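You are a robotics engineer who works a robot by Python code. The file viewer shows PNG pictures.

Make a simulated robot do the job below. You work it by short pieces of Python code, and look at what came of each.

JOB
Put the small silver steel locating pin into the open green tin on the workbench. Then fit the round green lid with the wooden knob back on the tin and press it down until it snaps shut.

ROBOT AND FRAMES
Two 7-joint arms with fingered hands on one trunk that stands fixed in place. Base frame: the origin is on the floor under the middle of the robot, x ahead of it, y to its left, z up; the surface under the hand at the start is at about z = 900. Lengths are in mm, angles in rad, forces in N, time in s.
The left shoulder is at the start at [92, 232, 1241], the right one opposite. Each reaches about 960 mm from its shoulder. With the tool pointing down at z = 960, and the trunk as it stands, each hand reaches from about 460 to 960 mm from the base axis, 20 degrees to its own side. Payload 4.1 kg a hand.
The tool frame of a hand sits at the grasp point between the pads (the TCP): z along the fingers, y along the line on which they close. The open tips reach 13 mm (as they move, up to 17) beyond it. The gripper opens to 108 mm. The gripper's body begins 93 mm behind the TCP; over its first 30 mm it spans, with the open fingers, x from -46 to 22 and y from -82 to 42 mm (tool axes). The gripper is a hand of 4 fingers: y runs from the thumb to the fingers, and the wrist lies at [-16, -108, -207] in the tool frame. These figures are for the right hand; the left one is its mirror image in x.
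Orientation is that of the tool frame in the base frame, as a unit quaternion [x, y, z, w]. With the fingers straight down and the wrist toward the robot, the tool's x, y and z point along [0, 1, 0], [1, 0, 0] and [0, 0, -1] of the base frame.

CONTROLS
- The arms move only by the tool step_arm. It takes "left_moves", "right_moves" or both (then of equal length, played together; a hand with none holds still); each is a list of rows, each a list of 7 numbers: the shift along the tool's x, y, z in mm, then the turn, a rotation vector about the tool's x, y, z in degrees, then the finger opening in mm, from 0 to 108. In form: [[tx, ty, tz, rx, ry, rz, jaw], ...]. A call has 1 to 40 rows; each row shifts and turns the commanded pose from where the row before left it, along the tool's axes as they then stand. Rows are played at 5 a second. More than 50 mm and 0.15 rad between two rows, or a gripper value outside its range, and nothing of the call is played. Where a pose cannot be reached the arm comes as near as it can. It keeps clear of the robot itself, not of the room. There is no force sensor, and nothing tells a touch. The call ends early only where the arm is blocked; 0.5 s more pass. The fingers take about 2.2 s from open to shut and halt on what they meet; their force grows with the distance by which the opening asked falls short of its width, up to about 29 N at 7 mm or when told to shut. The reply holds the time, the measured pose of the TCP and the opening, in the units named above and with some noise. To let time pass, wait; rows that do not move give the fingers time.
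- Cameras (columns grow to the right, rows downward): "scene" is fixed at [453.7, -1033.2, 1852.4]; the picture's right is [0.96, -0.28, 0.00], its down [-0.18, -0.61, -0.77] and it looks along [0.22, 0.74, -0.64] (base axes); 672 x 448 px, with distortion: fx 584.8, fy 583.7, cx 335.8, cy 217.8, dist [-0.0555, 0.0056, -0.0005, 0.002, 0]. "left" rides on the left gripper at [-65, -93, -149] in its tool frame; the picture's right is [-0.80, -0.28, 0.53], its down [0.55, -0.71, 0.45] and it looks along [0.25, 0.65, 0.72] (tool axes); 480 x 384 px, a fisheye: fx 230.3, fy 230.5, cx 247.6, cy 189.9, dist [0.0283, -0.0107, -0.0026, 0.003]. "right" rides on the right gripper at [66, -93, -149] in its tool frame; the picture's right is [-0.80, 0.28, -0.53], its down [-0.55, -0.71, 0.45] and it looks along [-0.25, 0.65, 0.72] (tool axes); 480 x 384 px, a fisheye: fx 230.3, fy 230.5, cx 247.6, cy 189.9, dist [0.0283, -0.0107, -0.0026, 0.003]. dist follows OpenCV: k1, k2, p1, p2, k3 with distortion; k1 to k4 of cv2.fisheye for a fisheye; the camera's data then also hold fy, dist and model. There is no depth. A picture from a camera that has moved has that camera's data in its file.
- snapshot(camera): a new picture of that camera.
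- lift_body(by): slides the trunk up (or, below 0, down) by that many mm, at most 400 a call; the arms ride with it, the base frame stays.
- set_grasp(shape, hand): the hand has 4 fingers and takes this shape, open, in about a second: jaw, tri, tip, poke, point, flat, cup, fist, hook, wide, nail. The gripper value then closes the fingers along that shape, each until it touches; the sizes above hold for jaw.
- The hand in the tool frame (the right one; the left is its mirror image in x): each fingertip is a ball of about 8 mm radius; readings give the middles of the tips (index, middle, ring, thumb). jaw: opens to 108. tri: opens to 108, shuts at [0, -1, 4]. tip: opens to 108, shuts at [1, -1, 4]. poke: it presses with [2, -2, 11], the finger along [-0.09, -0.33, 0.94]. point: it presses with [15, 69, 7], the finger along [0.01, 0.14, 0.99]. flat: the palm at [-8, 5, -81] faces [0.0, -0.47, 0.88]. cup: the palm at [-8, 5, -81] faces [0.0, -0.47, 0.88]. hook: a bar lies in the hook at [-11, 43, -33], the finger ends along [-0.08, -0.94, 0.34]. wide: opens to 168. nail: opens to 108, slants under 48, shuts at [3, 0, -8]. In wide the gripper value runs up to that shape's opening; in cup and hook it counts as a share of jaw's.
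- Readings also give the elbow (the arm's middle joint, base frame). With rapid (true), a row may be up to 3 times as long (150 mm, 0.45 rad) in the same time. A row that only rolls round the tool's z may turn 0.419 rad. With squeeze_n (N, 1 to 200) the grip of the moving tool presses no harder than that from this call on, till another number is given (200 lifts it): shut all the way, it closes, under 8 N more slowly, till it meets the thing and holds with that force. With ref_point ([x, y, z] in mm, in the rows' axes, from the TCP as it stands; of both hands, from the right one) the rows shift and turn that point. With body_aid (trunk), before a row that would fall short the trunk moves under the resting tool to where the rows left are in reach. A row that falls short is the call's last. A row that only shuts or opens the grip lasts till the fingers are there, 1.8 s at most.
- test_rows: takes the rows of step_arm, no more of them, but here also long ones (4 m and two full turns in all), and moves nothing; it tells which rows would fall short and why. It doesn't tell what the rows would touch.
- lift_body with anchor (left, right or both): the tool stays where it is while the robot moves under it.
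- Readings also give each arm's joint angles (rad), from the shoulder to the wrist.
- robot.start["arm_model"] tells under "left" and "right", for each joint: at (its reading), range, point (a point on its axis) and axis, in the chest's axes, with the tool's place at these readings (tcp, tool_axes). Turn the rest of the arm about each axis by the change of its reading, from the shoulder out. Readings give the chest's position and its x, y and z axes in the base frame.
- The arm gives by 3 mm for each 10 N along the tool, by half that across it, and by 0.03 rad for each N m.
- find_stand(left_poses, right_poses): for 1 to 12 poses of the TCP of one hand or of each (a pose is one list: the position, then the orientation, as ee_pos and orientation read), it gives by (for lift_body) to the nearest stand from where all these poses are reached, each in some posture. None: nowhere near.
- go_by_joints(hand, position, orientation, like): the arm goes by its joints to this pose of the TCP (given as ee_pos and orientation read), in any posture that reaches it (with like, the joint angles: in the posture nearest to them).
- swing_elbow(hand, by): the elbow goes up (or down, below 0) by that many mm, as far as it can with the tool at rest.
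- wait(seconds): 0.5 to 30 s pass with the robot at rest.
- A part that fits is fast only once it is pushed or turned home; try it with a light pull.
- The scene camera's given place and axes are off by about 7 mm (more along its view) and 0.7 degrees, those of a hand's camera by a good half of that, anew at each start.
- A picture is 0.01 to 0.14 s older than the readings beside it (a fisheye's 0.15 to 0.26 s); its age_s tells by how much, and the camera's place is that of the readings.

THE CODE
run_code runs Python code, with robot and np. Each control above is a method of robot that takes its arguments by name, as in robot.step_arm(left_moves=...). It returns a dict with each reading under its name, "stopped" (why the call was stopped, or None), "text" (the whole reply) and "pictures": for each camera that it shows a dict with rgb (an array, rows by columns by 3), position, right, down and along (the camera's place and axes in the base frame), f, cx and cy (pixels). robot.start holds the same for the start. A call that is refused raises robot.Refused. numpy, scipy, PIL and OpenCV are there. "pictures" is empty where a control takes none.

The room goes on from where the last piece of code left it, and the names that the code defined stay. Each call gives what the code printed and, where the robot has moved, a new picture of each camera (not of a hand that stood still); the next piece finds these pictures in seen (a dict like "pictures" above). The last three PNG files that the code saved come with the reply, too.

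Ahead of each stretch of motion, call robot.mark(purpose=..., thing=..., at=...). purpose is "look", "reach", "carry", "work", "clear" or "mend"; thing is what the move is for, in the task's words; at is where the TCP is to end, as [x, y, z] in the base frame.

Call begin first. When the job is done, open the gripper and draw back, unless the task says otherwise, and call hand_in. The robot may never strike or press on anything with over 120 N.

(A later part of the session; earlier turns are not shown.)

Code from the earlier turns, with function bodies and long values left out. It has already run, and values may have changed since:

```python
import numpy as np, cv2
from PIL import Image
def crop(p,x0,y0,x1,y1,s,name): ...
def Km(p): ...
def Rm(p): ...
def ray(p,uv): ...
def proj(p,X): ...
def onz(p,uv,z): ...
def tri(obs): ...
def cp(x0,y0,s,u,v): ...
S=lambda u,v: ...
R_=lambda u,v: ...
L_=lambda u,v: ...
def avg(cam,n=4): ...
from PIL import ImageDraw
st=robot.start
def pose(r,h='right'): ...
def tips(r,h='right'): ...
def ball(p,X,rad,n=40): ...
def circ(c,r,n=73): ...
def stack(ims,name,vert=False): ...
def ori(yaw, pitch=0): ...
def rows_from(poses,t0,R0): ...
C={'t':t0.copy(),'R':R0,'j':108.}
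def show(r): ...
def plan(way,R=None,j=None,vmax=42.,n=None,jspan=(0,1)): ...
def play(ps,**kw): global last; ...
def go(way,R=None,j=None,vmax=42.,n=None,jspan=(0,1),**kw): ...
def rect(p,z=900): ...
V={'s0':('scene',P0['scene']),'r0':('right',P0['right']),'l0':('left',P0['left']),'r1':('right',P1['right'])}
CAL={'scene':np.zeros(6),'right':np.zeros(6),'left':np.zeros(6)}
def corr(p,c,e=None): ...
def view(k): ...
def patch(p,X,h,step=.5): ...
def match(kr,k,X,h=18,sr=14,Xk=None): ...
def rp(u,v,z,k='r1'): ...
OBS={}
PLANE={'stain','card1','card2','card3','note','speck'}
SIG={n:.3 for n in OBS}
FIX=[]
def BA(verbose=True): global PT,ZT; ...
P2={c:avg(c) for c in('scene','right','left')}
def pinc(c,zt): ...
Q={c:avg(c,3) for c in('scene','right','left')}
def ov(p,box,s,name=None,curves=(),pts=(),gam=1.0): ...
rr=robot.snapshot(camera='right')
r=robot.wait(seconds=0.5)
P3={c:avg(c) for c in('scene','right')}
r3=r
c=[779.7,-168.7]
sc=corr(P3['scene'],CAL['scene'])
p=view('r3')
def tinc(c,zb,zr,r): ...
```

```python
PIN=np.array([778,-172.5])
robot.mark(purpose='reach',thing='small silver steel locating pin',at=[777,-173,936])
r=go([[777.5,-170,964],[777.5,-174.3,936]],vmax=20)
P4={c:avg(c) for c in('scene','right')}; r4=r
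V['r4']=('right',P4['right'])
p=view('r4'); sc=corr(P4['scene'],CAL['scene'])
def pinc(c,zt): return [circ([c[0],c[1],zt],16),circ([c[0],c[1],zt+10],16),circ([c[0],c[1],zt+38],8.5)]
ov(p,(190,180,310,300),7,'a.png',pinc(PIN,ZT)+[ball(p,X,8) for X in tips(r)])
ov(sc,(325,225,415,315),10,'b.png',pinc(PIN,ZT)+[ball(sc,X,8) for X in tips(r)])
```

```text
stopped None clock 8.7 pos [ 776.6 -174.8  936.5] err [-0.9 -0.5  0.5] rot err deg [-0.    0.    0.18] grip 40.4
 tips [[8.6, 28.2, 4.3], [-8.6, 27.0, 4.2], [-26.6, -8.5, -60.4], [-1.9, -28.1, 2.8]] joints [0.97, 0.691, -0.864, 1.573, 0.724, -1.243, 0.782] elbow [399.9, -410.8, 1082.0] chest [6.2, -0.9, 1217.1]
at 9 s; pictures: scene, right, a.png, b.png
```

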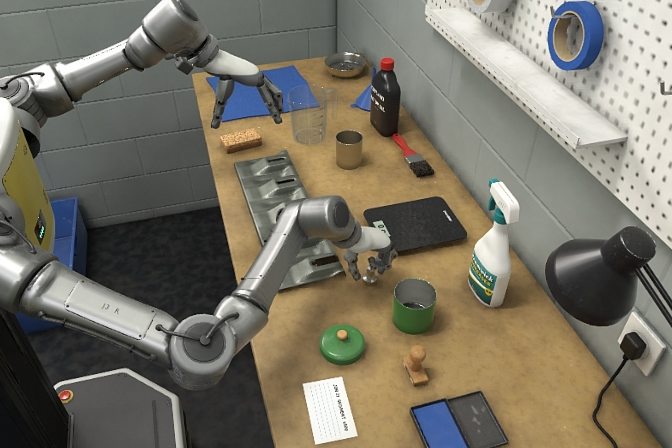

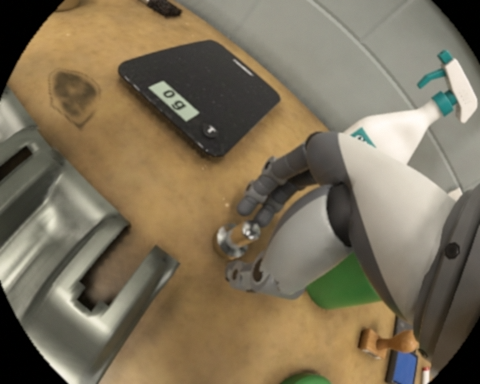

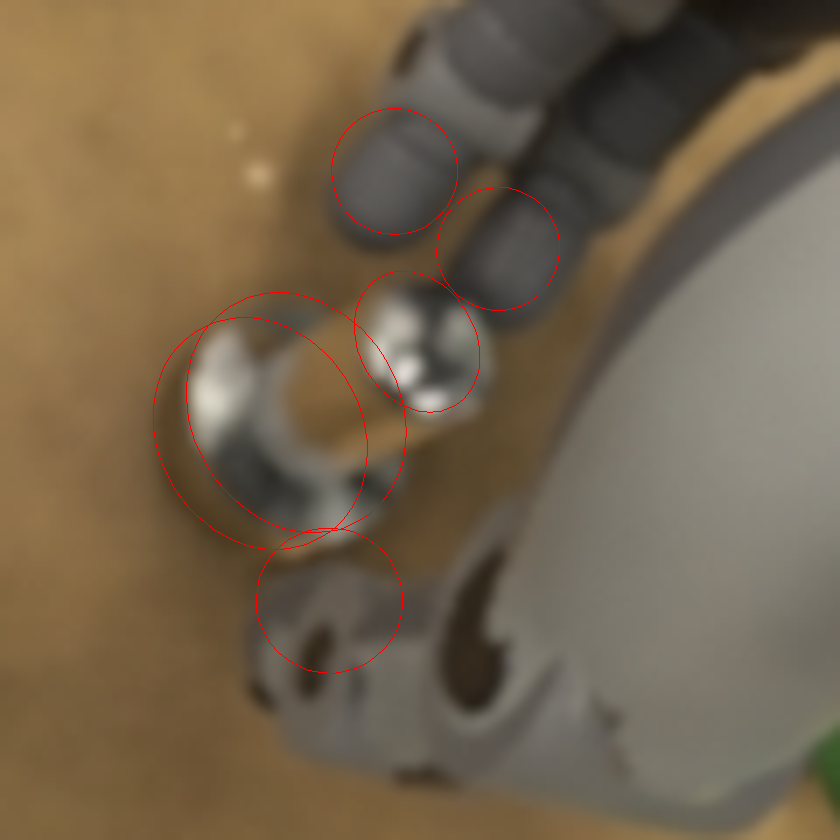

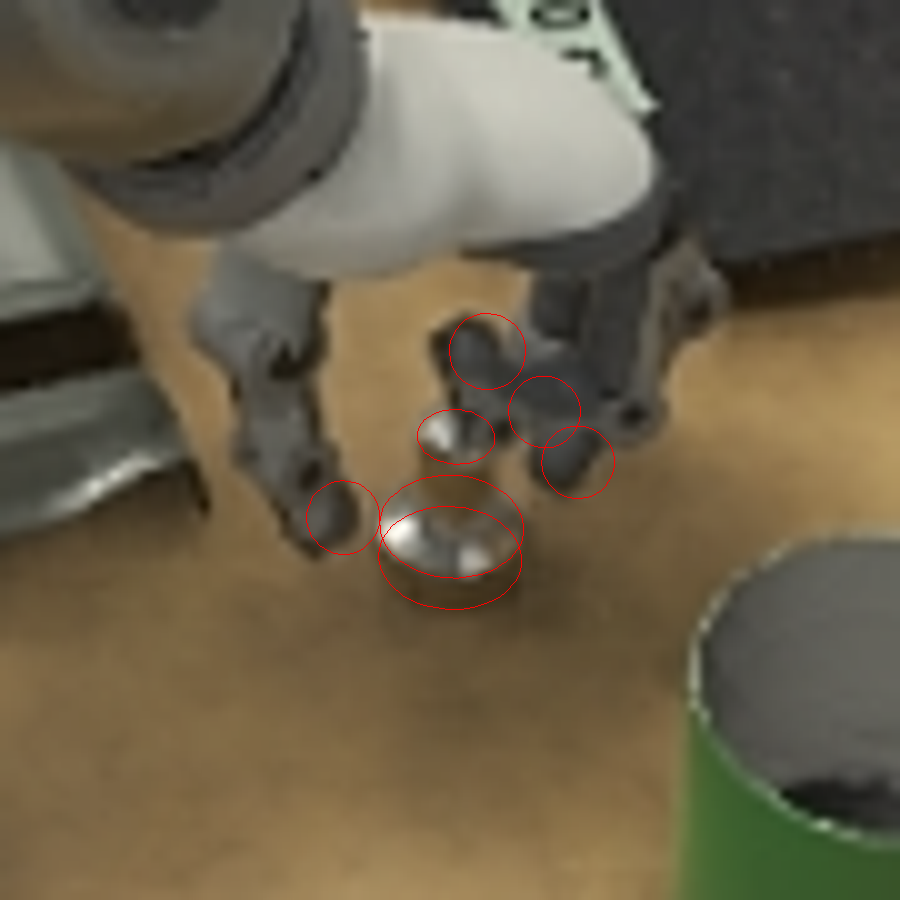

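```python
for n,h in(('stain',32),('disp',30)):
    uv,s=match('r1','r4',PT[n],h,10); print(n,s,uv-proj(view('r4'),PT[n])); OBS[n]['r4']=uv
OBS['speck']['r4']=cp(190,180,7,259,175)
OBS['stamp']['r3']=cp(300,250,7,690,745)
OBS['pintop2']={'s0':cp(320,220,10,506,479),'r4':cp(190,180,7,428,352)};SIG['pintop2']=.5
OBS['collar2']={'s0':cp(320,220,10,502,577),'r4':cp(190,180,7,297,428)};SIG['collar2']=.6
FIX.clear()
T4=tips(r4);T3=tips(r3);T0=tips(st);TL=tips(st,'left')
FIX+=[('s0',T4[1],cp(325,225,10,563,460),.8),('s0',T4[3],cp(325,225,10,328,520),.8),('s0',T4[2],cp(325,225,10,475,345),1),
('s0',T3[1],cp(320,220,10,552,230),.8),('s0',T3[3],cp(320,220,10,320,280),.8),('s0',T0[2],cp(200,290,8,872,275),1),('s0',T0[3],cp(200,290,8,150,360),1),
('s0',TL[3],cp(200,80,8,123,365),1),('s0',TL[0],cp(200,80,8,625,328),1),
('r4',T4[0],cp(190,180,7,388,190),1.5),('r4',T4[1],cp(190,180,7,505,265),1.5)]
BA()
t,R=pose(r4); print('pin in tool',R.inv().apply(PT['pintop2']-t),R.inv().apply(PT['collar2']-t))
```

```text
stain 0.99694705 [0.83749562 1.75270314]
disp 0.9848608 [0.55575214 1.94952236]
cost 21.4 table 903.2 1.1
scene [1.3 2.3 5. ] [-0.13 -0.24  0.18]
right [ 1.9 -1.8  1.5] [-0.13 -0.04 -0.16]
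left [-0.3 -0.7  6.5] [ 0.08 -0.11 -0.08]
stain [785.8  52.9 903.1] sd [1.  1.2 1.2] {'r1': [0.1, 0.1], 's0': [0.2, 0.1], 'r0': [0.1, 0.0], 'l0': [0.2, -0.1], 'r3': [-0.1, -0.0], 'r4': [-0.2, -0.1]}
card1 [ 647.1 -398.3  903.3] sd [0.9 0.9 1.2] {'r1': [-0.1, 0.1], 's0': [0.1, 0.1], 'r0': [0.0, 0.1], 'l0': [-0.3, 0.0]}
card2 [ 638.5 -526.5  903.4] sd [1.1 1.  1.2] {'r1': [-0.1, -0.1], 's0': [0.1, 0.1], 'r0': [-0.2, 0.0]}
card3 [ 571.9 -394.5  903.2] sd [0.9 0.9 1.2] {'r1': [-0.1, -0.0], 's0': [0.0, 0.1], 'r0': [0.1, -0.2], 'l0': [0.3, 0.1]}
disp [859.3 -32.1 920.5] sd [1.2 1.  1.3] {'r1': [0.1, 0.3], 's0': [0.0, -0.1], 'r0': [-0.1, 0.0], 'l0': [0.1, -0.0], 'r3': [-0.0, -0.0], 'r4': [-0.1, -0.1]}
note [ 624.9 -581.5  903.3] sd [1.3 1.2 1.2] {'r1': [-0.0, -0.2], 'r0': [-0.0, 0.2]}
pintop [ 783.2 -120.2  942.8] sd [1.5 1.3 2.1] {'s0': [0.1, -0.1], 'r0': [-0.2, -0.1], 'l0': [-0.1, -0.1], 'r1': [0.0, 0.2]}
collar [ 783.  -120.9  913.1] sd [1.5 1.4 2.3] {'s0': [0.0, -0.0], 'r0': [-0.1, -0.6], 'l0': [-0.1, 0.5], 'r1': [0.4, 0.3]}
speck [ 814.2 -150.4  902.8] sd [0.9 0.8 1.2] {'s0': [-0.2, -0.3], 'l0': [-0.0, 0.0], 'r1': [-0.1, -0.0], 'r3': [0.1, 0.1], 'r4': [0.2, -0.1]}
knob [ 668.  -330.4  940.7] sd [1.  1.  1.5] {'s0': [-0.1, -0.0], 'r0': [0.1, 0.1], 'l0': [-0.1, -0.0]}
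tin [ 829.9 -302.1  979. ] sd [1.4 1.2 1.7] {'s0': [-0.3, 0.1], 'r0': [0.2, 0.1], 'l0': [-0.4, -0.1]}
stamp [ 784.  -429.2  963.1] sd [1.2 1.1 1.4] {'s0': [-0.4, 0.1], 'r0': [0.1, 0.1], 'l0': [-0.1, -0.0], 'r3': [0.1, -0.3]}
pintop2 [ 780.3 -172.4  943. ] sd [1.1 0.9 1.5] {'s0': [-0.2, 0.2], 'r4': [0.0, -0.1]}
collar2 [ 780.2 -172.4  912.2] sd [1.2 1.  1.8] {'s0': [-0.3, 0.2], 'r4': [0.1, -0.1]}
('fix', 's0', (np.float64(805.0), np.float64(-179.0), np.float64(932.0))) [0.3 0.2]
('fix', 's0', (np.float64(749.0), np.float64(-181.0), np.float64(934.0))) [ 0.3 -0.3]
('fix', 's0', (np.float64(773.0), np.float64(-202.0), np.float64(997.0))) [-0.   0.6]
('fix', 's0', (np.float64(808.0), np.float64(-121.0), np.float64(968.0))) [-0.  -0.9]
('fix', 's0', (np.float64(753.0), np.float64(-124.0), np.float64(970.0))) [-0.1 -0.7]
('fix', 's0', (np.float64(565.0), np.float64(-510.0), np.float64(1212.0))) [0.2 0.4]
('fix', 's0', (np.float64(443.0), np.float64(-488.0), np.float64(1210.0))) [ 1.3 -1.7]
('fix', 's0', (np.float64(504.0), np.float64(-7.0), np.float64(1256.0))) [-0.1  0.3]
('fix', 's0', (np.float64(627.0), np.float64(-23.0), np.float64(1253.0))) [0.1 0.6]
('fix', 'r4', (np.float64(803.0), np.float64(-162.0), np.float64(932.0))) [0.5 0.9]
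('fix', 'r4', (np.float64(805.0), np.float64(-179.0), np.float64(932.0))) [-1.2  1.3]
pin in tool [ 1.6929152   4.07253991 -6.45102691] [ 1.7227149   3.98048197 24.34333571]
at 9 s; pictures: none, as the robot has not moved
```

```python
tg=C['t']+C['R'].apply([1.3,2.4,0])
r=play([(tg,C['R'],30),(tg,C['R'],0)],squeeze_n=15)
P5={c:avg(c) for c in('scene','right')}; r5=r
p=corr(P5['right'],CAL['right']); sc=corr(P5['scene'],CAL['scene'])
PIN=PT['pintop2'][:2]
ov(p,(190,180,310,300),7,'a.png',pinc(PIN,ZT)+[ball(p,X,8) for X in tips(r)])
ov(sc,(325,225,415,315),10,'b.png',pinc(PIN,ZT)+[ball(sc,X,8) for X in tips(r)],gam=.7)
```

```text
stopped None clock 11.0 pos [ 777.2 -171.   937.8] err [-2.4  1.6  1.8] rot err deg [-0.    0.    0.18] grip 12.1
 tips [[10.2, 9.0, 4.2], [-9.1, 16.4, 4.4], [-27.4, -7.3, -64.8], [0.4, -12.7, 1.8]] joints [0.976, 0.684, -0.866, 1.564, 0.724, -1.243, 0.78] elbow [401.0, -407.3, 1085.6] chest [6.2, -0.8, 1217.1]
at 11 s; pictures: scene, right, a.png, b.png
```

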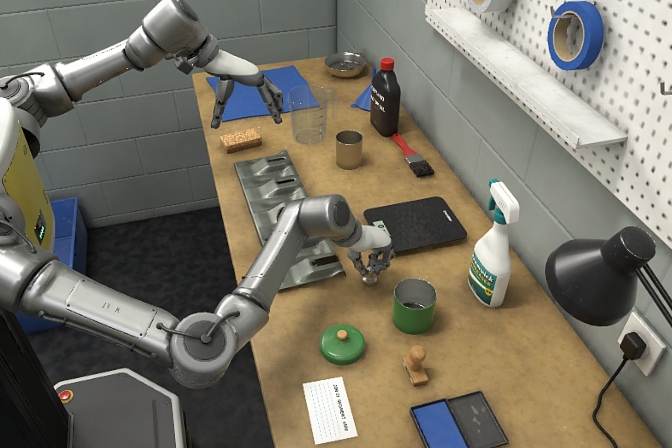

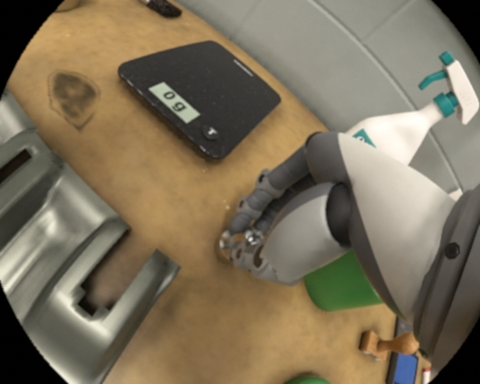

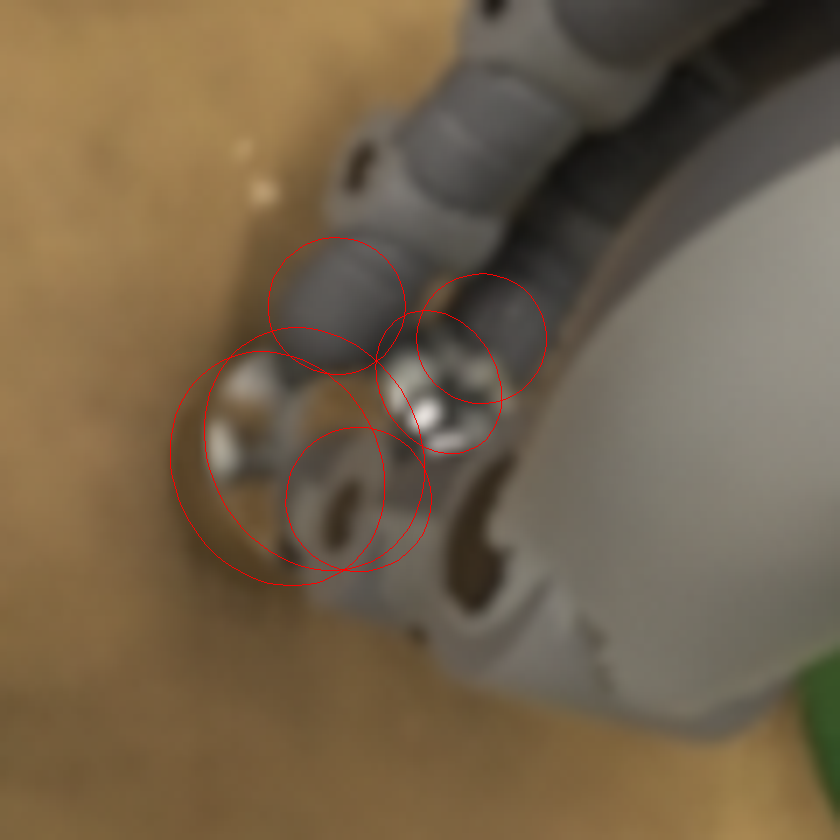

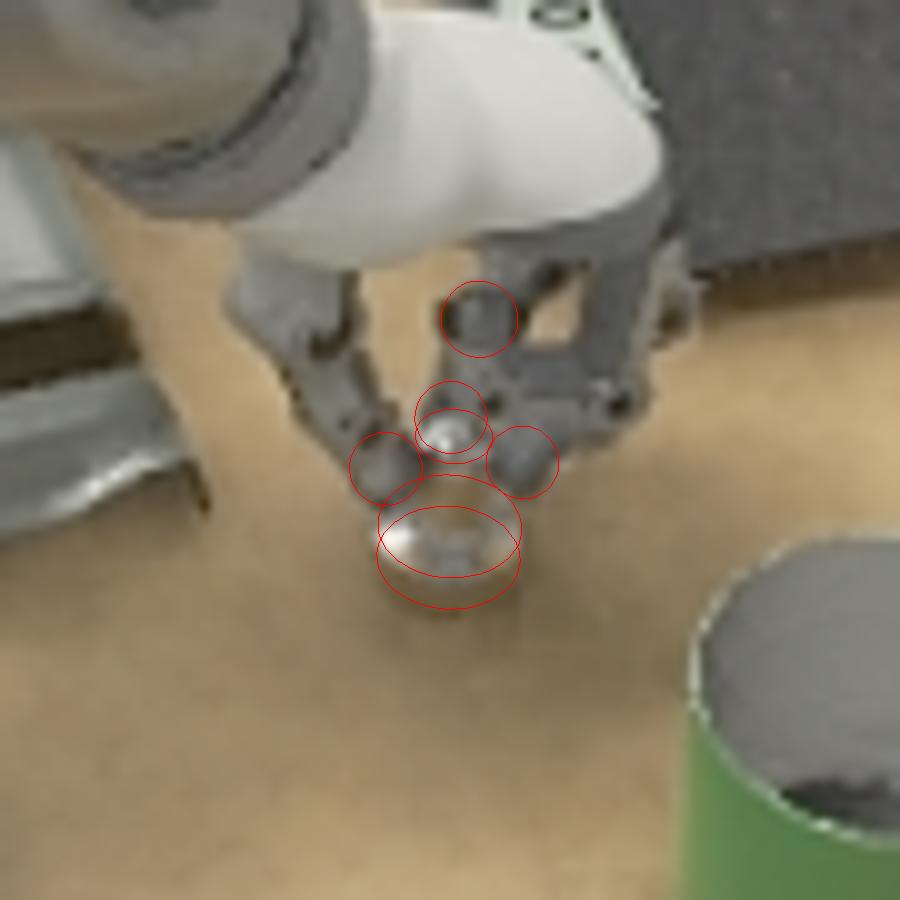

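```python
t,R=pose(r5)
def ontool(p,uv,x):
    o=R.inv().apply(p['position']-t);d=R.inv().apply(ray(p,uv));return (o+d*(x-o[0])/d[0]).round(1)
for n,uv,x in[('thumb IP',(345,423),-9),('thumb MCP',(325,340),-12),('thumb back',(225,300),-3),('thumb back2',(295,420),0),('ring PIP',(620,403),-36),('ring DIP',(492,403),-36),('ring low',(560,447),-28),('ring PIP out',(648,405),-28),('mid PIP',(675,315),-18),('mid PIP out',(706,295),-9),]:
    print(n,ontool(sc,cp(325,225,10,*uv),x))
for n,uv,x in[('thumb IP',(343,515),9),('thumb MCP',(475,560),9),('idx DIP',(360,165),17),('idx PIP',(492,0),18)]:
    print(n,ontool(p,cp(190,180,7,*uv),x))
ov(sc,(335,235,410,295),14,'b.png',gam=.55)
ov(p,(200,120,360,300),5,'a.png',gam=.7)
```

```text
thumb IP [ -9.  -28.5 -27.5]
thumb MCP [-12.  -35.5 -57.7]
thumb back [ -3.  -54.6 -69.7]
thumb back2 [  0.  -35.8 -23.7]
ring PIP [-36.   23.3 -34.5]
ring DIP [-36.   -8.4 -48.4]
ring low [-28.   14.  -18.3]
ring PIP out [-28.   35.7 -21.5]
mid PIP [-18.   47.4 -34.9]
mid PIP out [ -9.   61.  -27.6]
thumb IP [  9.  -24.1 -15.6]
thumb MCP [  9.  -35.9 -43.4]
idx DIP [17.  21.6 -4.4]
idx PIP [ 18.   32.6 -27.7]
at 11 s; pictures: b.png, a.png
```

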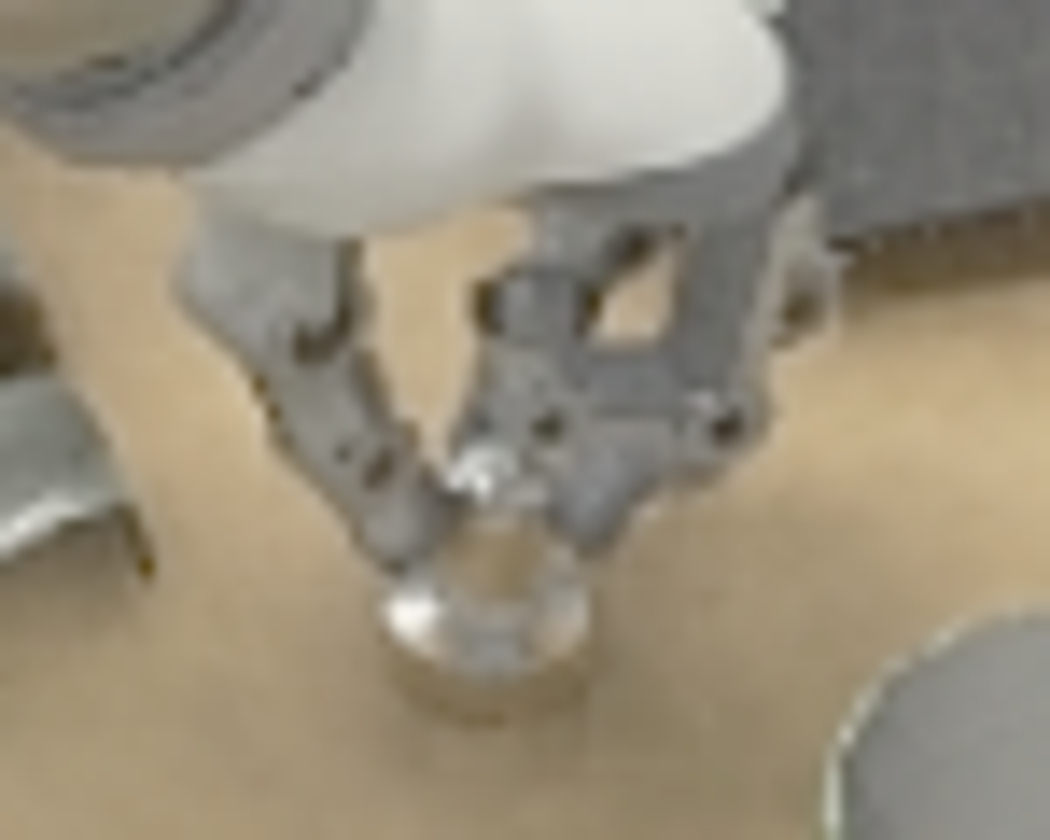

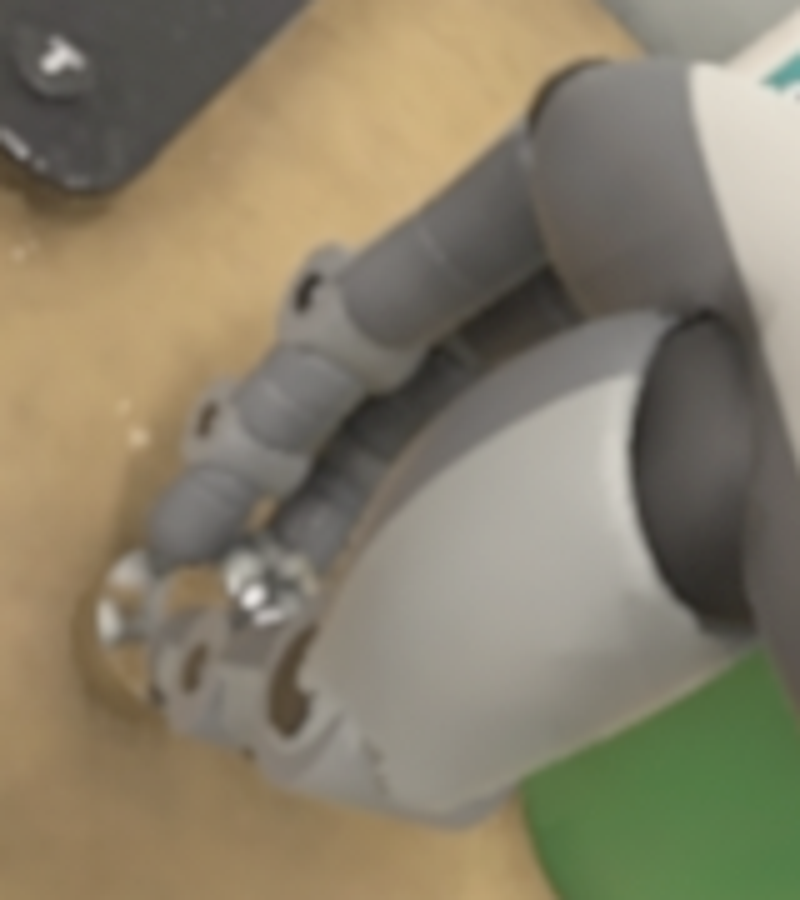

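```python
robot.mark(purpose='carry',thing='small silver steel locating pin',at=[824.5,-299,974])
r=go([[780,-174,975],[795,-215,1030],[819,-282,1036],[825.5,-299.5,1003]],ori(0),vmax=28)
P6={c:avg(c) for c in('scene','right')}; r6=r
V['r6']=('right',P6['right'])
p=view('r6'); sc=corr(P6['scene'],CAL['scene'])
TN=PT['tin']
ov(p,(160,170,320,330),6,'a.png',tinc(TN,ZT,TN[2],42.5)+[ball(p,X,8) for X in tips(r)])
ov(sc,(370,245,460,340),10,'b.png',tinc(TN,ZT,TN[2],42.5)+[ball(sc,X,8) for X in tips(r)],gam=.7)
```

```text
stopped None clock 14.6 pos [ 825.6 -299.8 1005.9] err [ 0.1 -0.3  2.9] rot err deg [ 0.   -0.16 -0.16] grip 8.4
 tips [[8.7, 5.3, 2.7], [-9.1, 16.4, 4.4], [-26.7, -4.4, -71.0], [0.7, -9.8, 1.4]] joints [1.058, 0.798, -0.77, 1.381, 0.841, -1.262, 0.674] elbow [401.2, -438.3, 1132.8] chest [5.7, -0.3, 1218.0]
at 15 s; pictures: scene, right, a.png, b.png
```

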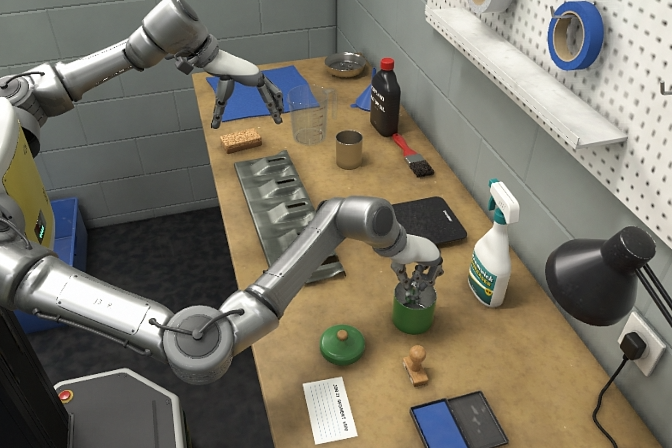

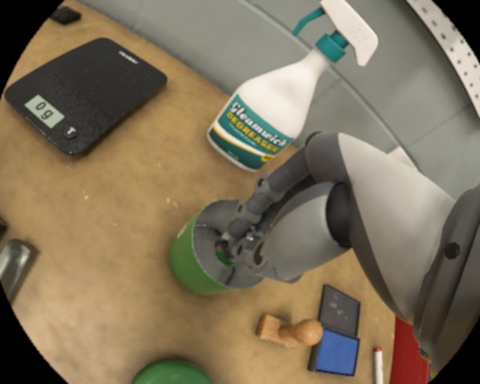

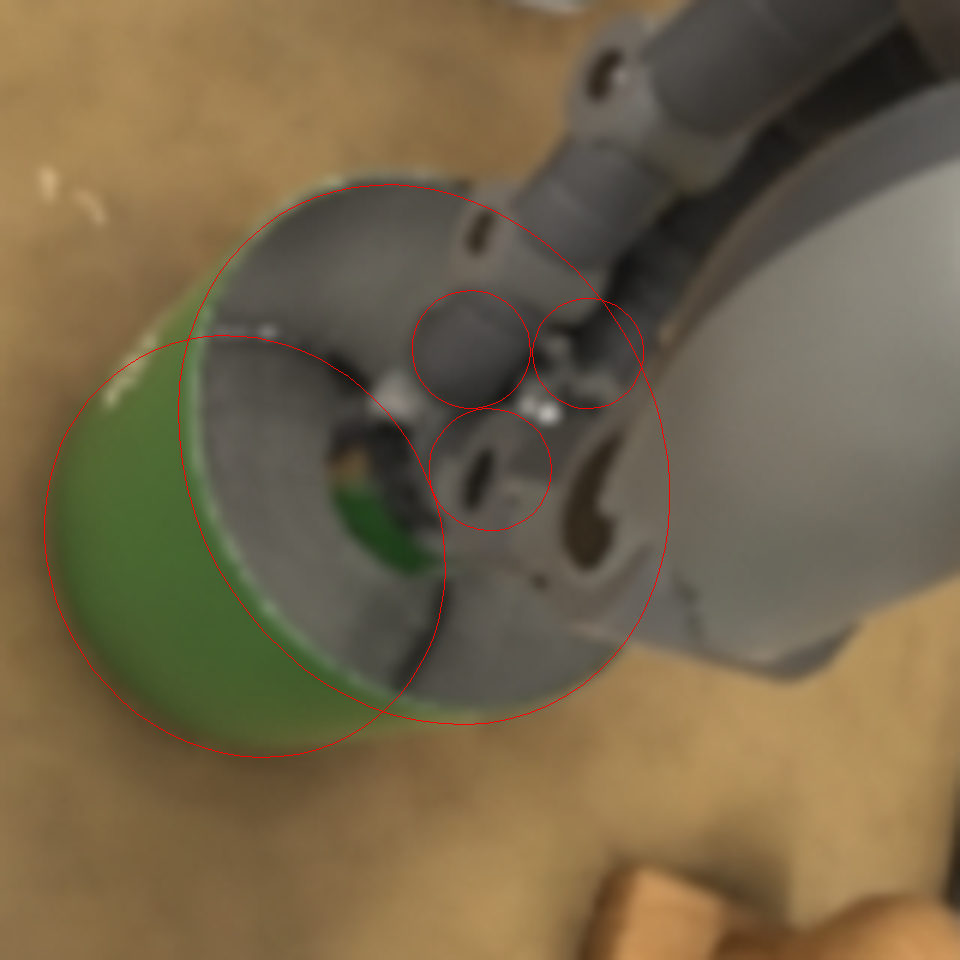

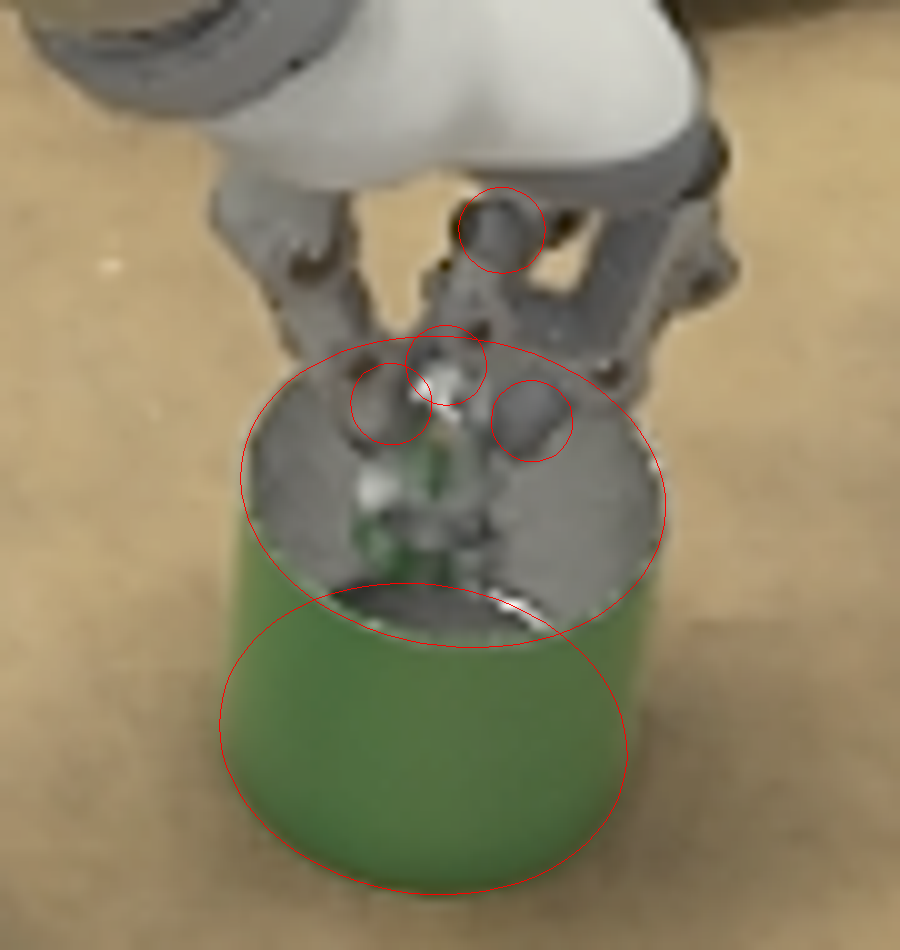

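```python
robot.mark(purpose='carry',thing='small silver steel locating pin',at=[825,-300,973])
r=go([[825.3,-299.7,971]],vmax=12)
robot.mark(purpose='clear',thing='small silver steel locating pin',at=[825,-300,973])
r=play([(C['t'],C['R'],20)])
P7={c:avg(c) for c in('scene','right')}; r7=r
p=corr(P7['right'],CAL['right']); sc=corr(P7['scene'],CAL['scene'])
ov(p,(160,170,320,330),6,'a.png',tinc(TN,ZT,TN[2],42.5)[1:],gam=.7)
ov(sc,(370,245,460,340),10,'b.png',tinc(TN,ZT,TN[2],42.5)[1:],gam=.7)
```

```text
stopped None clock 16.1 pos [ 822.6 -299.2  974.3] err [-2.7  0.5  3.3] rot err deg [ 0.   -0.16 -0.16] grip 9.2
 tips [[8.7, 5.3, 2.7], [-9.7, 15.4, 3.1], [-26.7, -4.4, -71.0], [0.7, -9.8, 1.4]] joints [1.014, 0.784, -0.777, 1.374, 0.808, -1.22, 0.681] elbow [396.5, -437.5, 1117.5] chest [5.7, -0.4, 1218.0]
stopped None clock 17.5 pos [ 822.8 -299.9  974.5] err [-2.5 -0.2  3.5] rot err deg [ 0.   -0.16 -0.16] grip 20.3
 tips [[9.5, 16.8, 4.0], [-8.0, 19.2, 4.2], [-27.7, -8.1, -59.9], [1.1, -17.0, 3.7]] joints [1.016, 0.782, -0.778, 1.368, 0.806, -1.218, 0.679] elbow [396.5, -437.5, 1117.5] chest [5.5, -0.3, 1218.0]
at 18 s; pictures: scene, right, a.png, b.png
```

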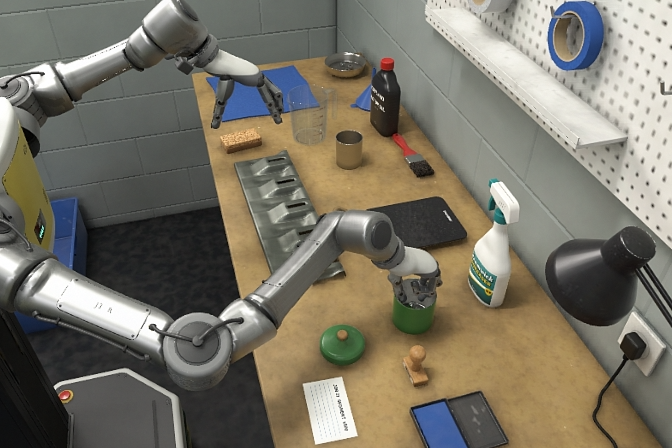

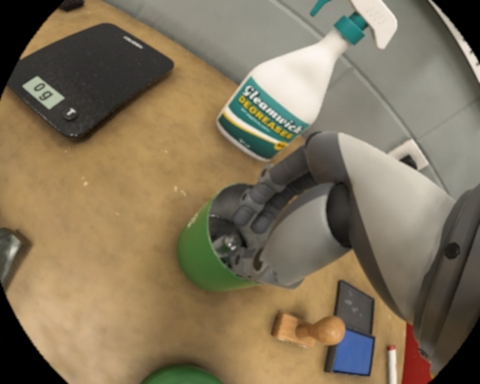

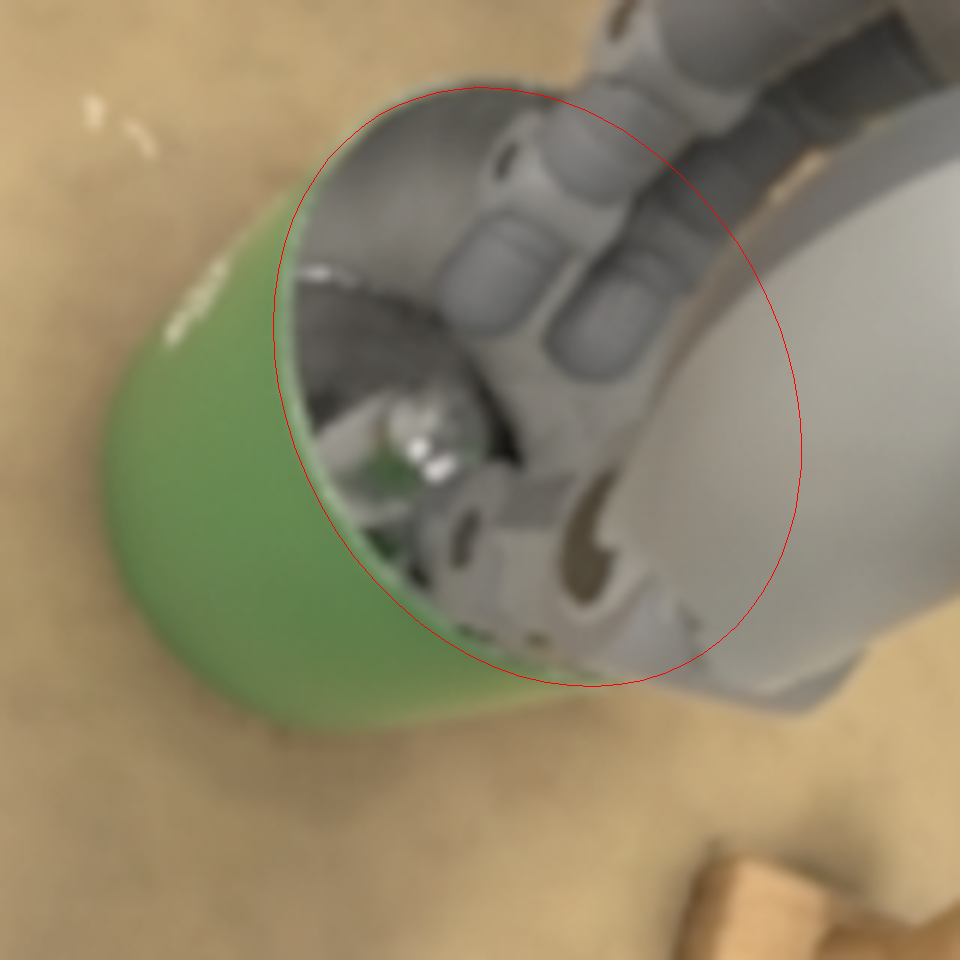

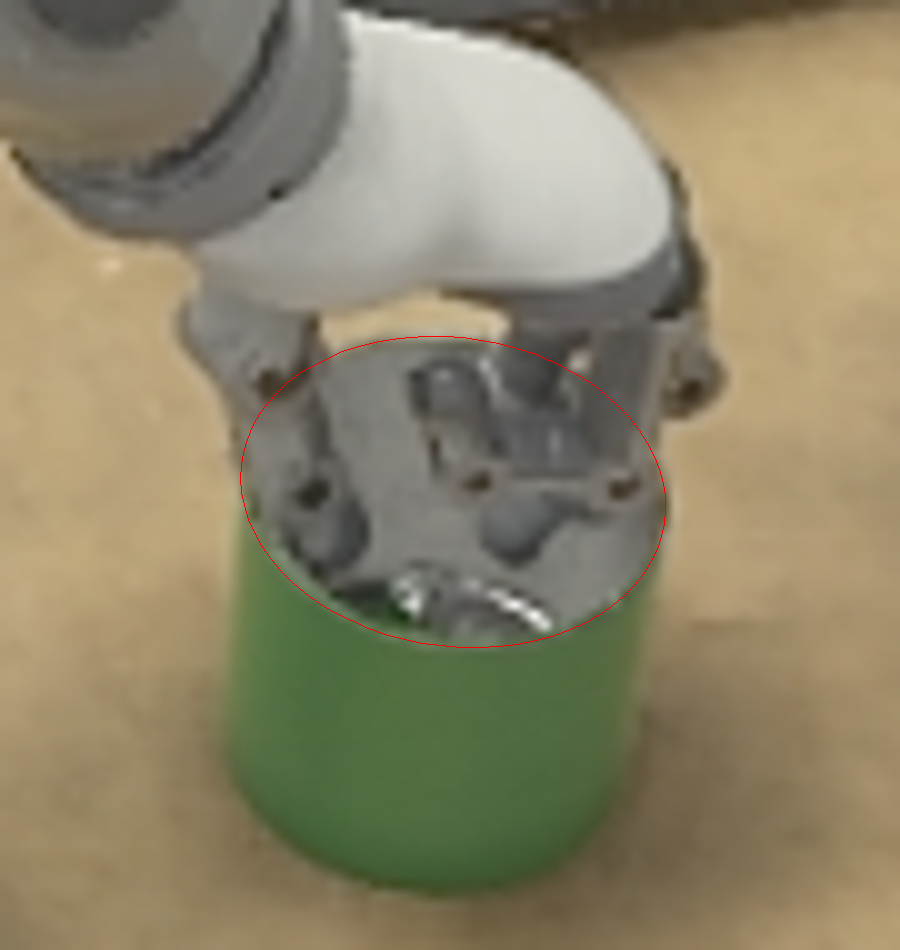

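```python
V['r7']=('right',P7['right'])
for k in('r6','r7'):
    uv,s=match('r3',k,PT['disp'],30,10); print(k,s,uv-proj(view(k),PT['disp'])); OBS['disp'][k]=uv
    uv,s=match('r3',k,PT['speck'],7,5); print(k,s,uv-proj(view(k),PT['speck'])); OBS['speck'][k]=uv
OBS['speck2']={'r6':cp(160,170,6,48,183),'r7':cp(160,170,6,93,110)};SIG['speck2']=.3;PLANE.add('speck2')
stack([ov(view(k),(250,300,380,384),6,pts=[PT['stamp']]) for k in('r6','r7')],'c.png',True)
KN=PT['knob']
def lidc(c,zb,r=45,h=14,hk=38,rk=10): return [circ([c[0],c[1],zb],r),circ([c[0],c[1],zb+h],r),circ([c[0],c[1],zb+hk],rk)]
ov(view('s0'),(312,315,372,372),16,'a.png',lidc(KN,ZT))
stack([ov(view('r0'),(110,150,170,205),9,None,lidc(KN,ZT)),ov(view('l0'),(400,140,460,195),9,None,lidc(KN,ZT)),ov(view('r1'),(172,258,252,335),7,None,lidc(KN,ZT))],'b.png')
```

```text
r6 0.9904853 [ 1.1645186  -0.94644344]
r6 0.924903 [ 1.40864885 -0.88268003]
r7 0.9915448 [ 0.27353497 -0.47158708]
r7 0.918589 [ 0.67135706 -0.13627923]
at 18 s; pictures: c.png, a.png, b.png
```

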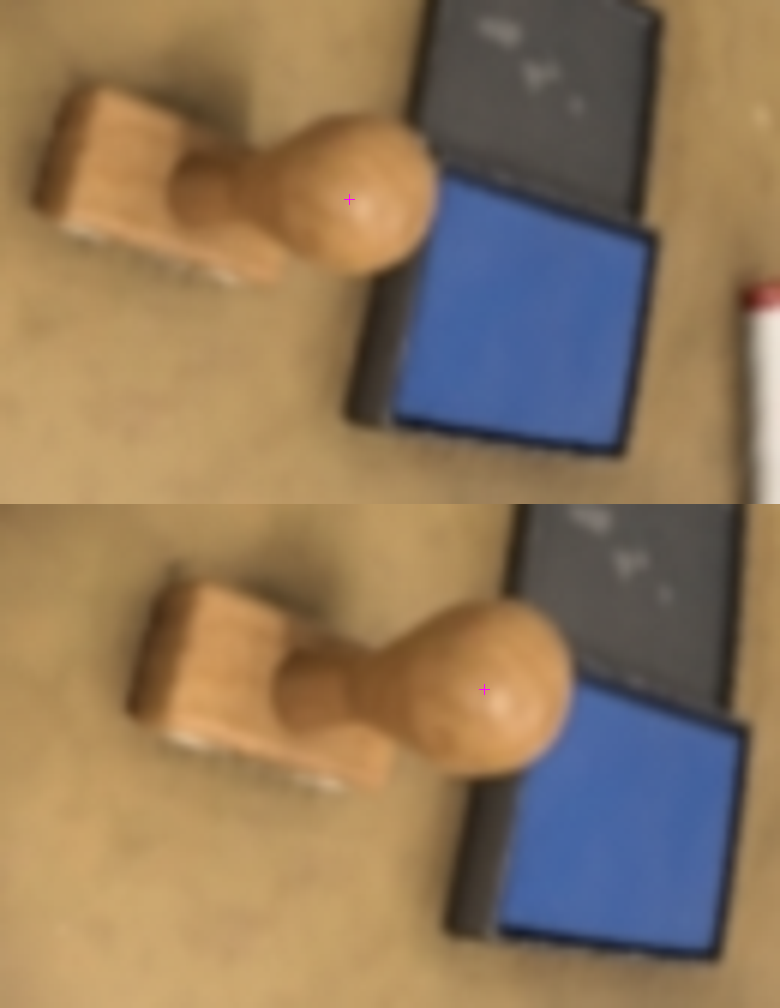

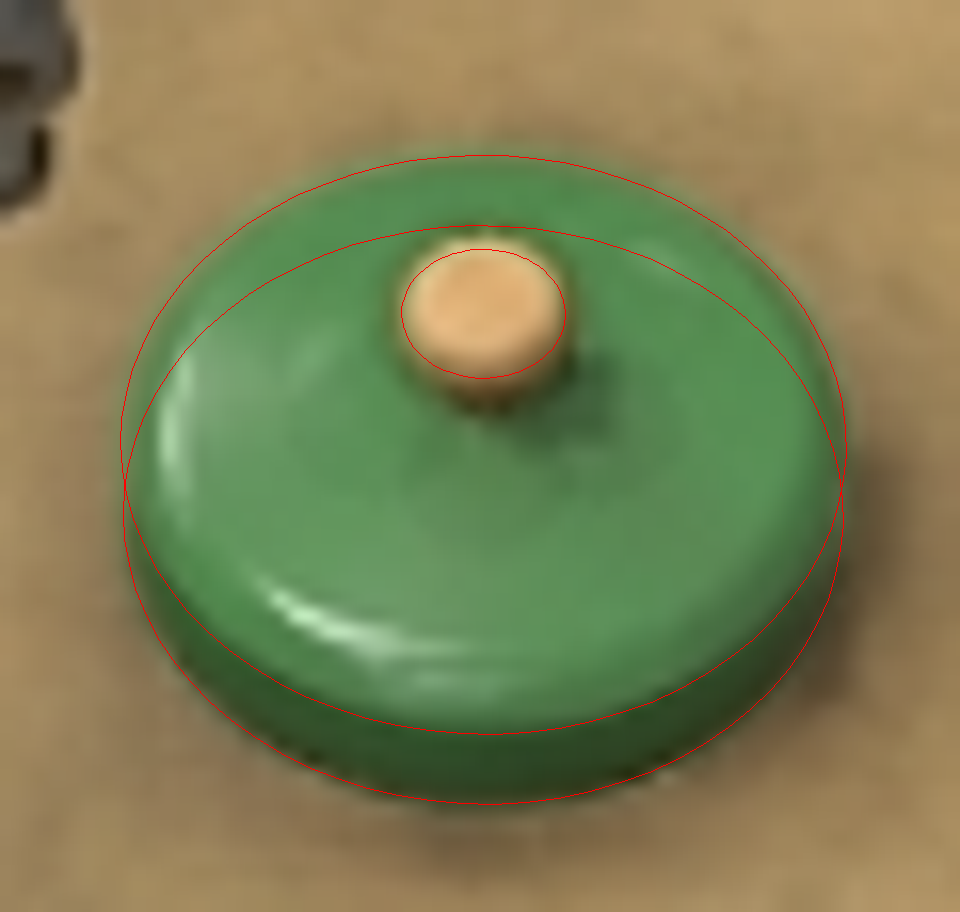

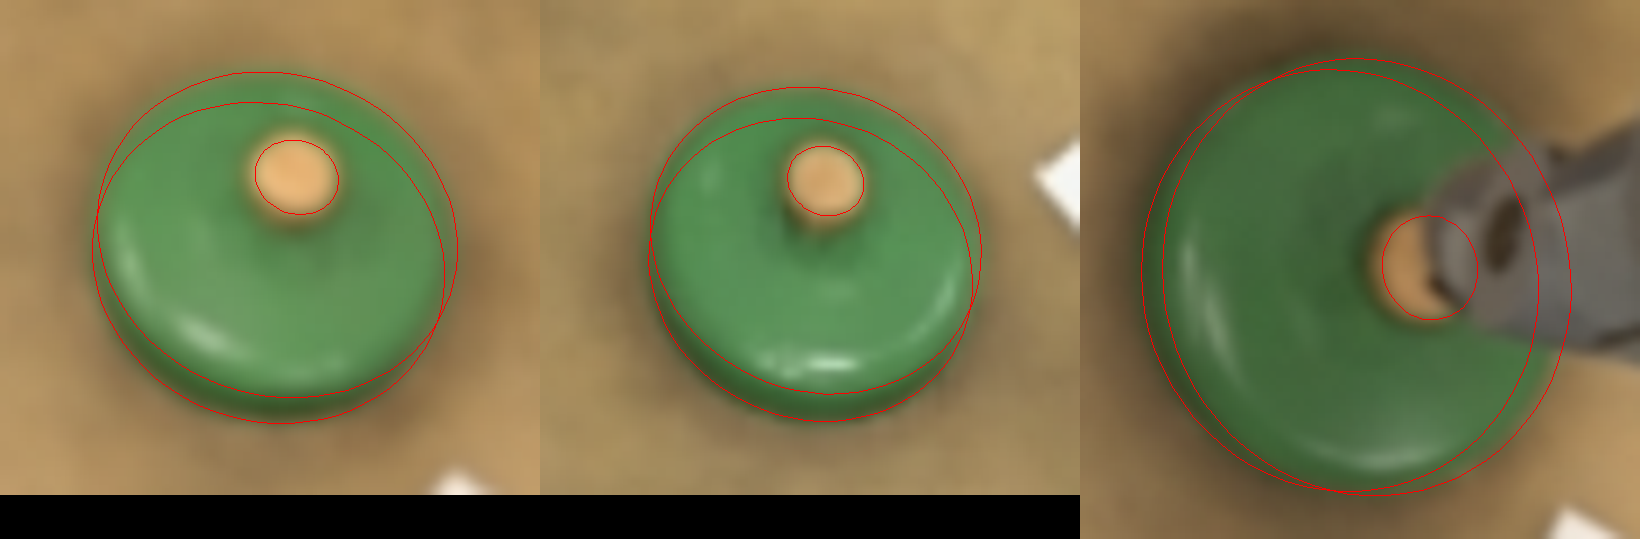

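```python
OBS['stamp']['r6']=cp(250,300,6,355,195);OBS['stamp']['r7']=cp(250,300,6,485,688-504)
BA(False); KN=PT['knob']; print(KN,PT['tin'])
robot.mark(purpose='reach',thing='round green lid with the wooden knob',at=[667,-330,944])
r=go([[822,-300,1003],[780,-308,1018],[690,-326,995],[KN[0]-.5,KN[1],970]],j=42,vmax=34,jspan=(.35,.9))
P8={c:avg(c) for c in('scene','right')}; r8=r
V['r8']=('right',P8['right'])
p=view('r8'); sc=corr(P8['scene'],CAL['scene'])
ov(p,(160,180,320,330),6,'a.png',lidc(KN,ZT,44.5,15,37.5,10.5))
ov(sc,(300,280,390,372),10,'b.png',lidc(KN,ZT,44.5,15,37.5,10.5)+[ball(sc,X,8) for X in tips(r)],gam=.7)
```

```text
cost 24.2 table 903.0 1.1
scene [1.5 2.1 3.9] [-0.14 -0.25  0.16]
right [ 1.6 -1.4  1. ] [-0.07  0.01 -0.2 ]
left [-0.3 -0.6  6. ] [ 0.09 -0.13 -0.1 ]
[ 668.07299652 -330.62096563  940.67540338] [ 830.08555701 -302.19398749  979.01889212]
stopped None clock 19.9 pos [ 666.2 -330.4  972.9] err [-1.4  0.2  2.9] rot err deg [-0.16 -0.16  0.  ] grip 40.4
 tips [[9.0, 28.4, 3.4], [-9.1, 29.3, 3.7], [-27.7, -8.1, -59.9], [-2.5, -29.9, 2.4]] joints [0.686, 1.073, -0.649, 2.005, 0.775, -1.34, 0.913] elbow [284.7, -540.7, 1098.4] chest [4.8, -0.9, 1219.4]
at 20 s; pictures: scene, right, a.png, b.png
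```

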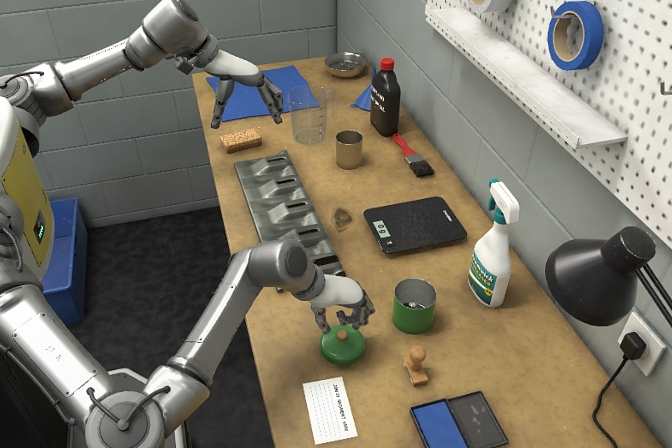

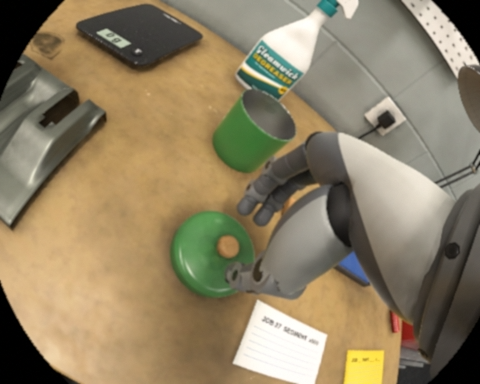

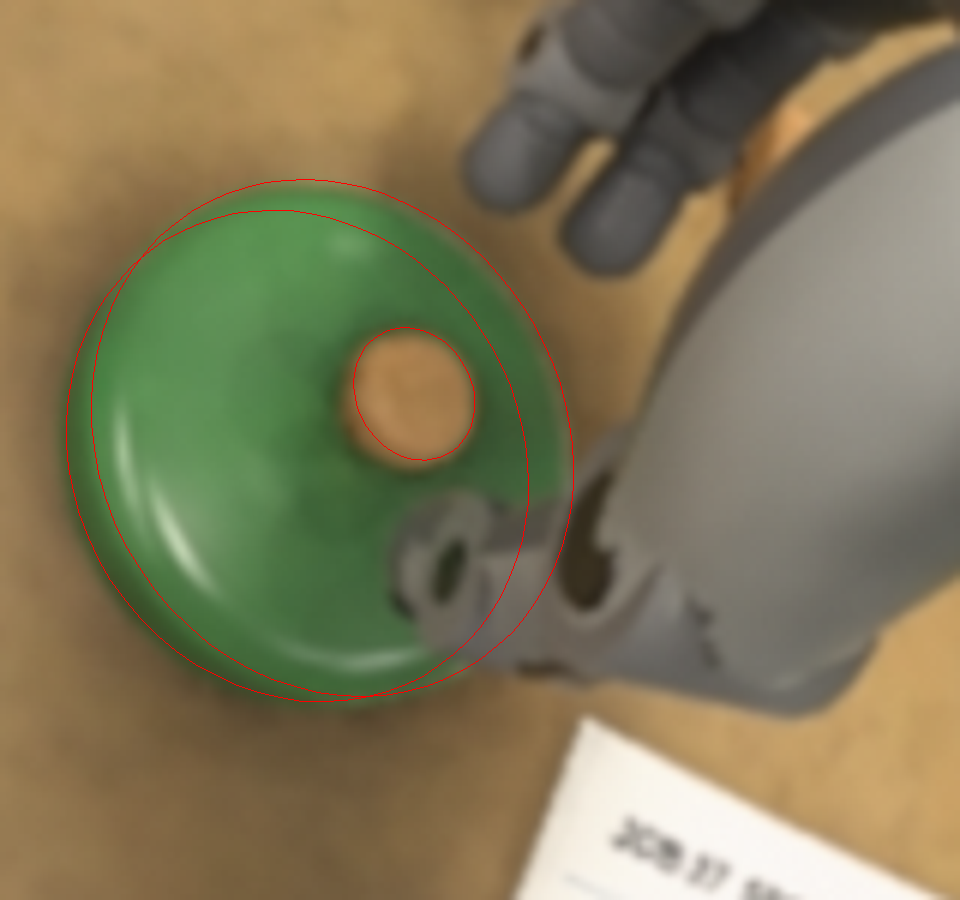

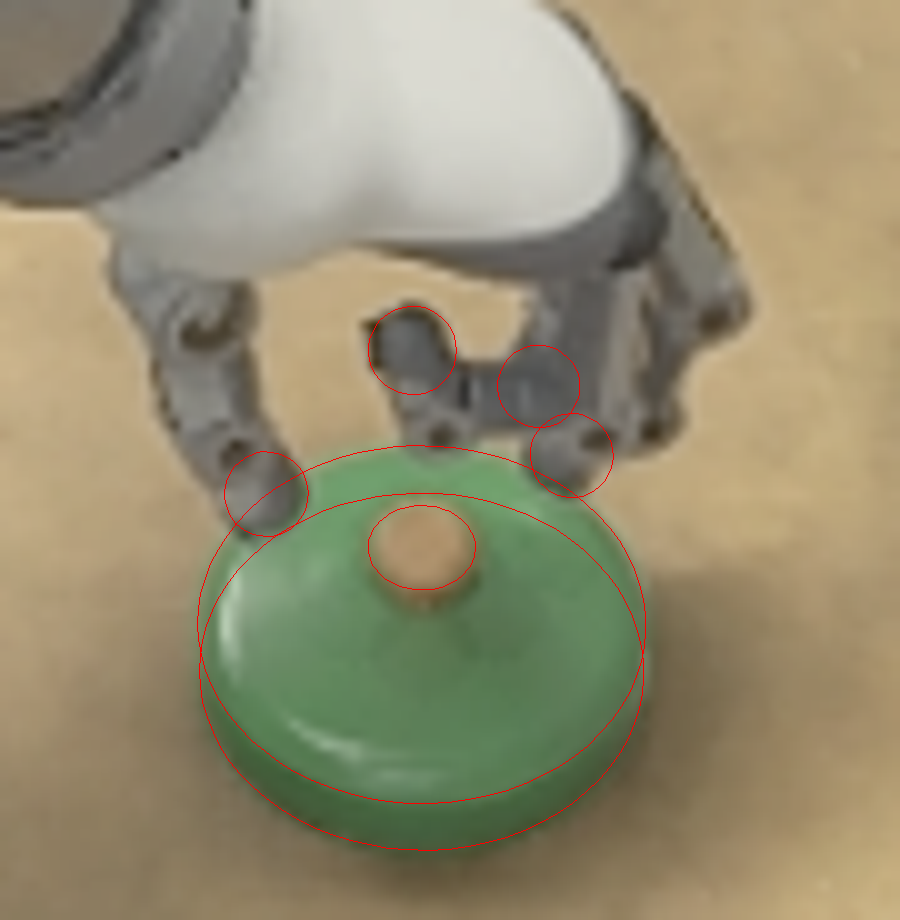

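```python
r=go([[668.5,-330.6,939.6]],vmax=12)
P9={c:avg(c) for c in('scene','right')}; r9=r
V['r9']=('right',P9['right'])
p=view('r9'); sc=corr(P9['scene'],CAL['scene'])
ov(p,(160,170,320,320),6,'a.png',lidc(KN,ZT,44.5,15,37.5,10.5)+[ball(p,X,8) for X in tips(r)])
ov(sc,(300,280,390,372),10,'b.png',lidc(KN,ZT,44.5,15,37.5,10.5)+[ball(sc,X,8) for X in tips(r)],gam=.7)
t,R=pose(r);print(R.inv().apply(KN-t))
```

```text
stopped None clock 21.1 pos [ 667.5 -329.9  940.5] err [-1.   0.7  0.9] rot err deg [ 0.   -0.16 -0.16] grip 40.4
 tips [[9.0, 28.4, 3.4], [-9.1, 29.3, 3.7], [-27.7, -8.1, -59.9], [-2.5, -29.9, 2.4]] joints [0.646, 1.044, -0.672, 1.976, 0.717, -1.297, 0.911] elbow [277.1, -536.4, 1084.6] chest [4.7, -0.9, 1219.4]
[-0.72307697  0.57095402 -0.17336089]
at 21 s; pictures: scene, right, a.png, b.png
```

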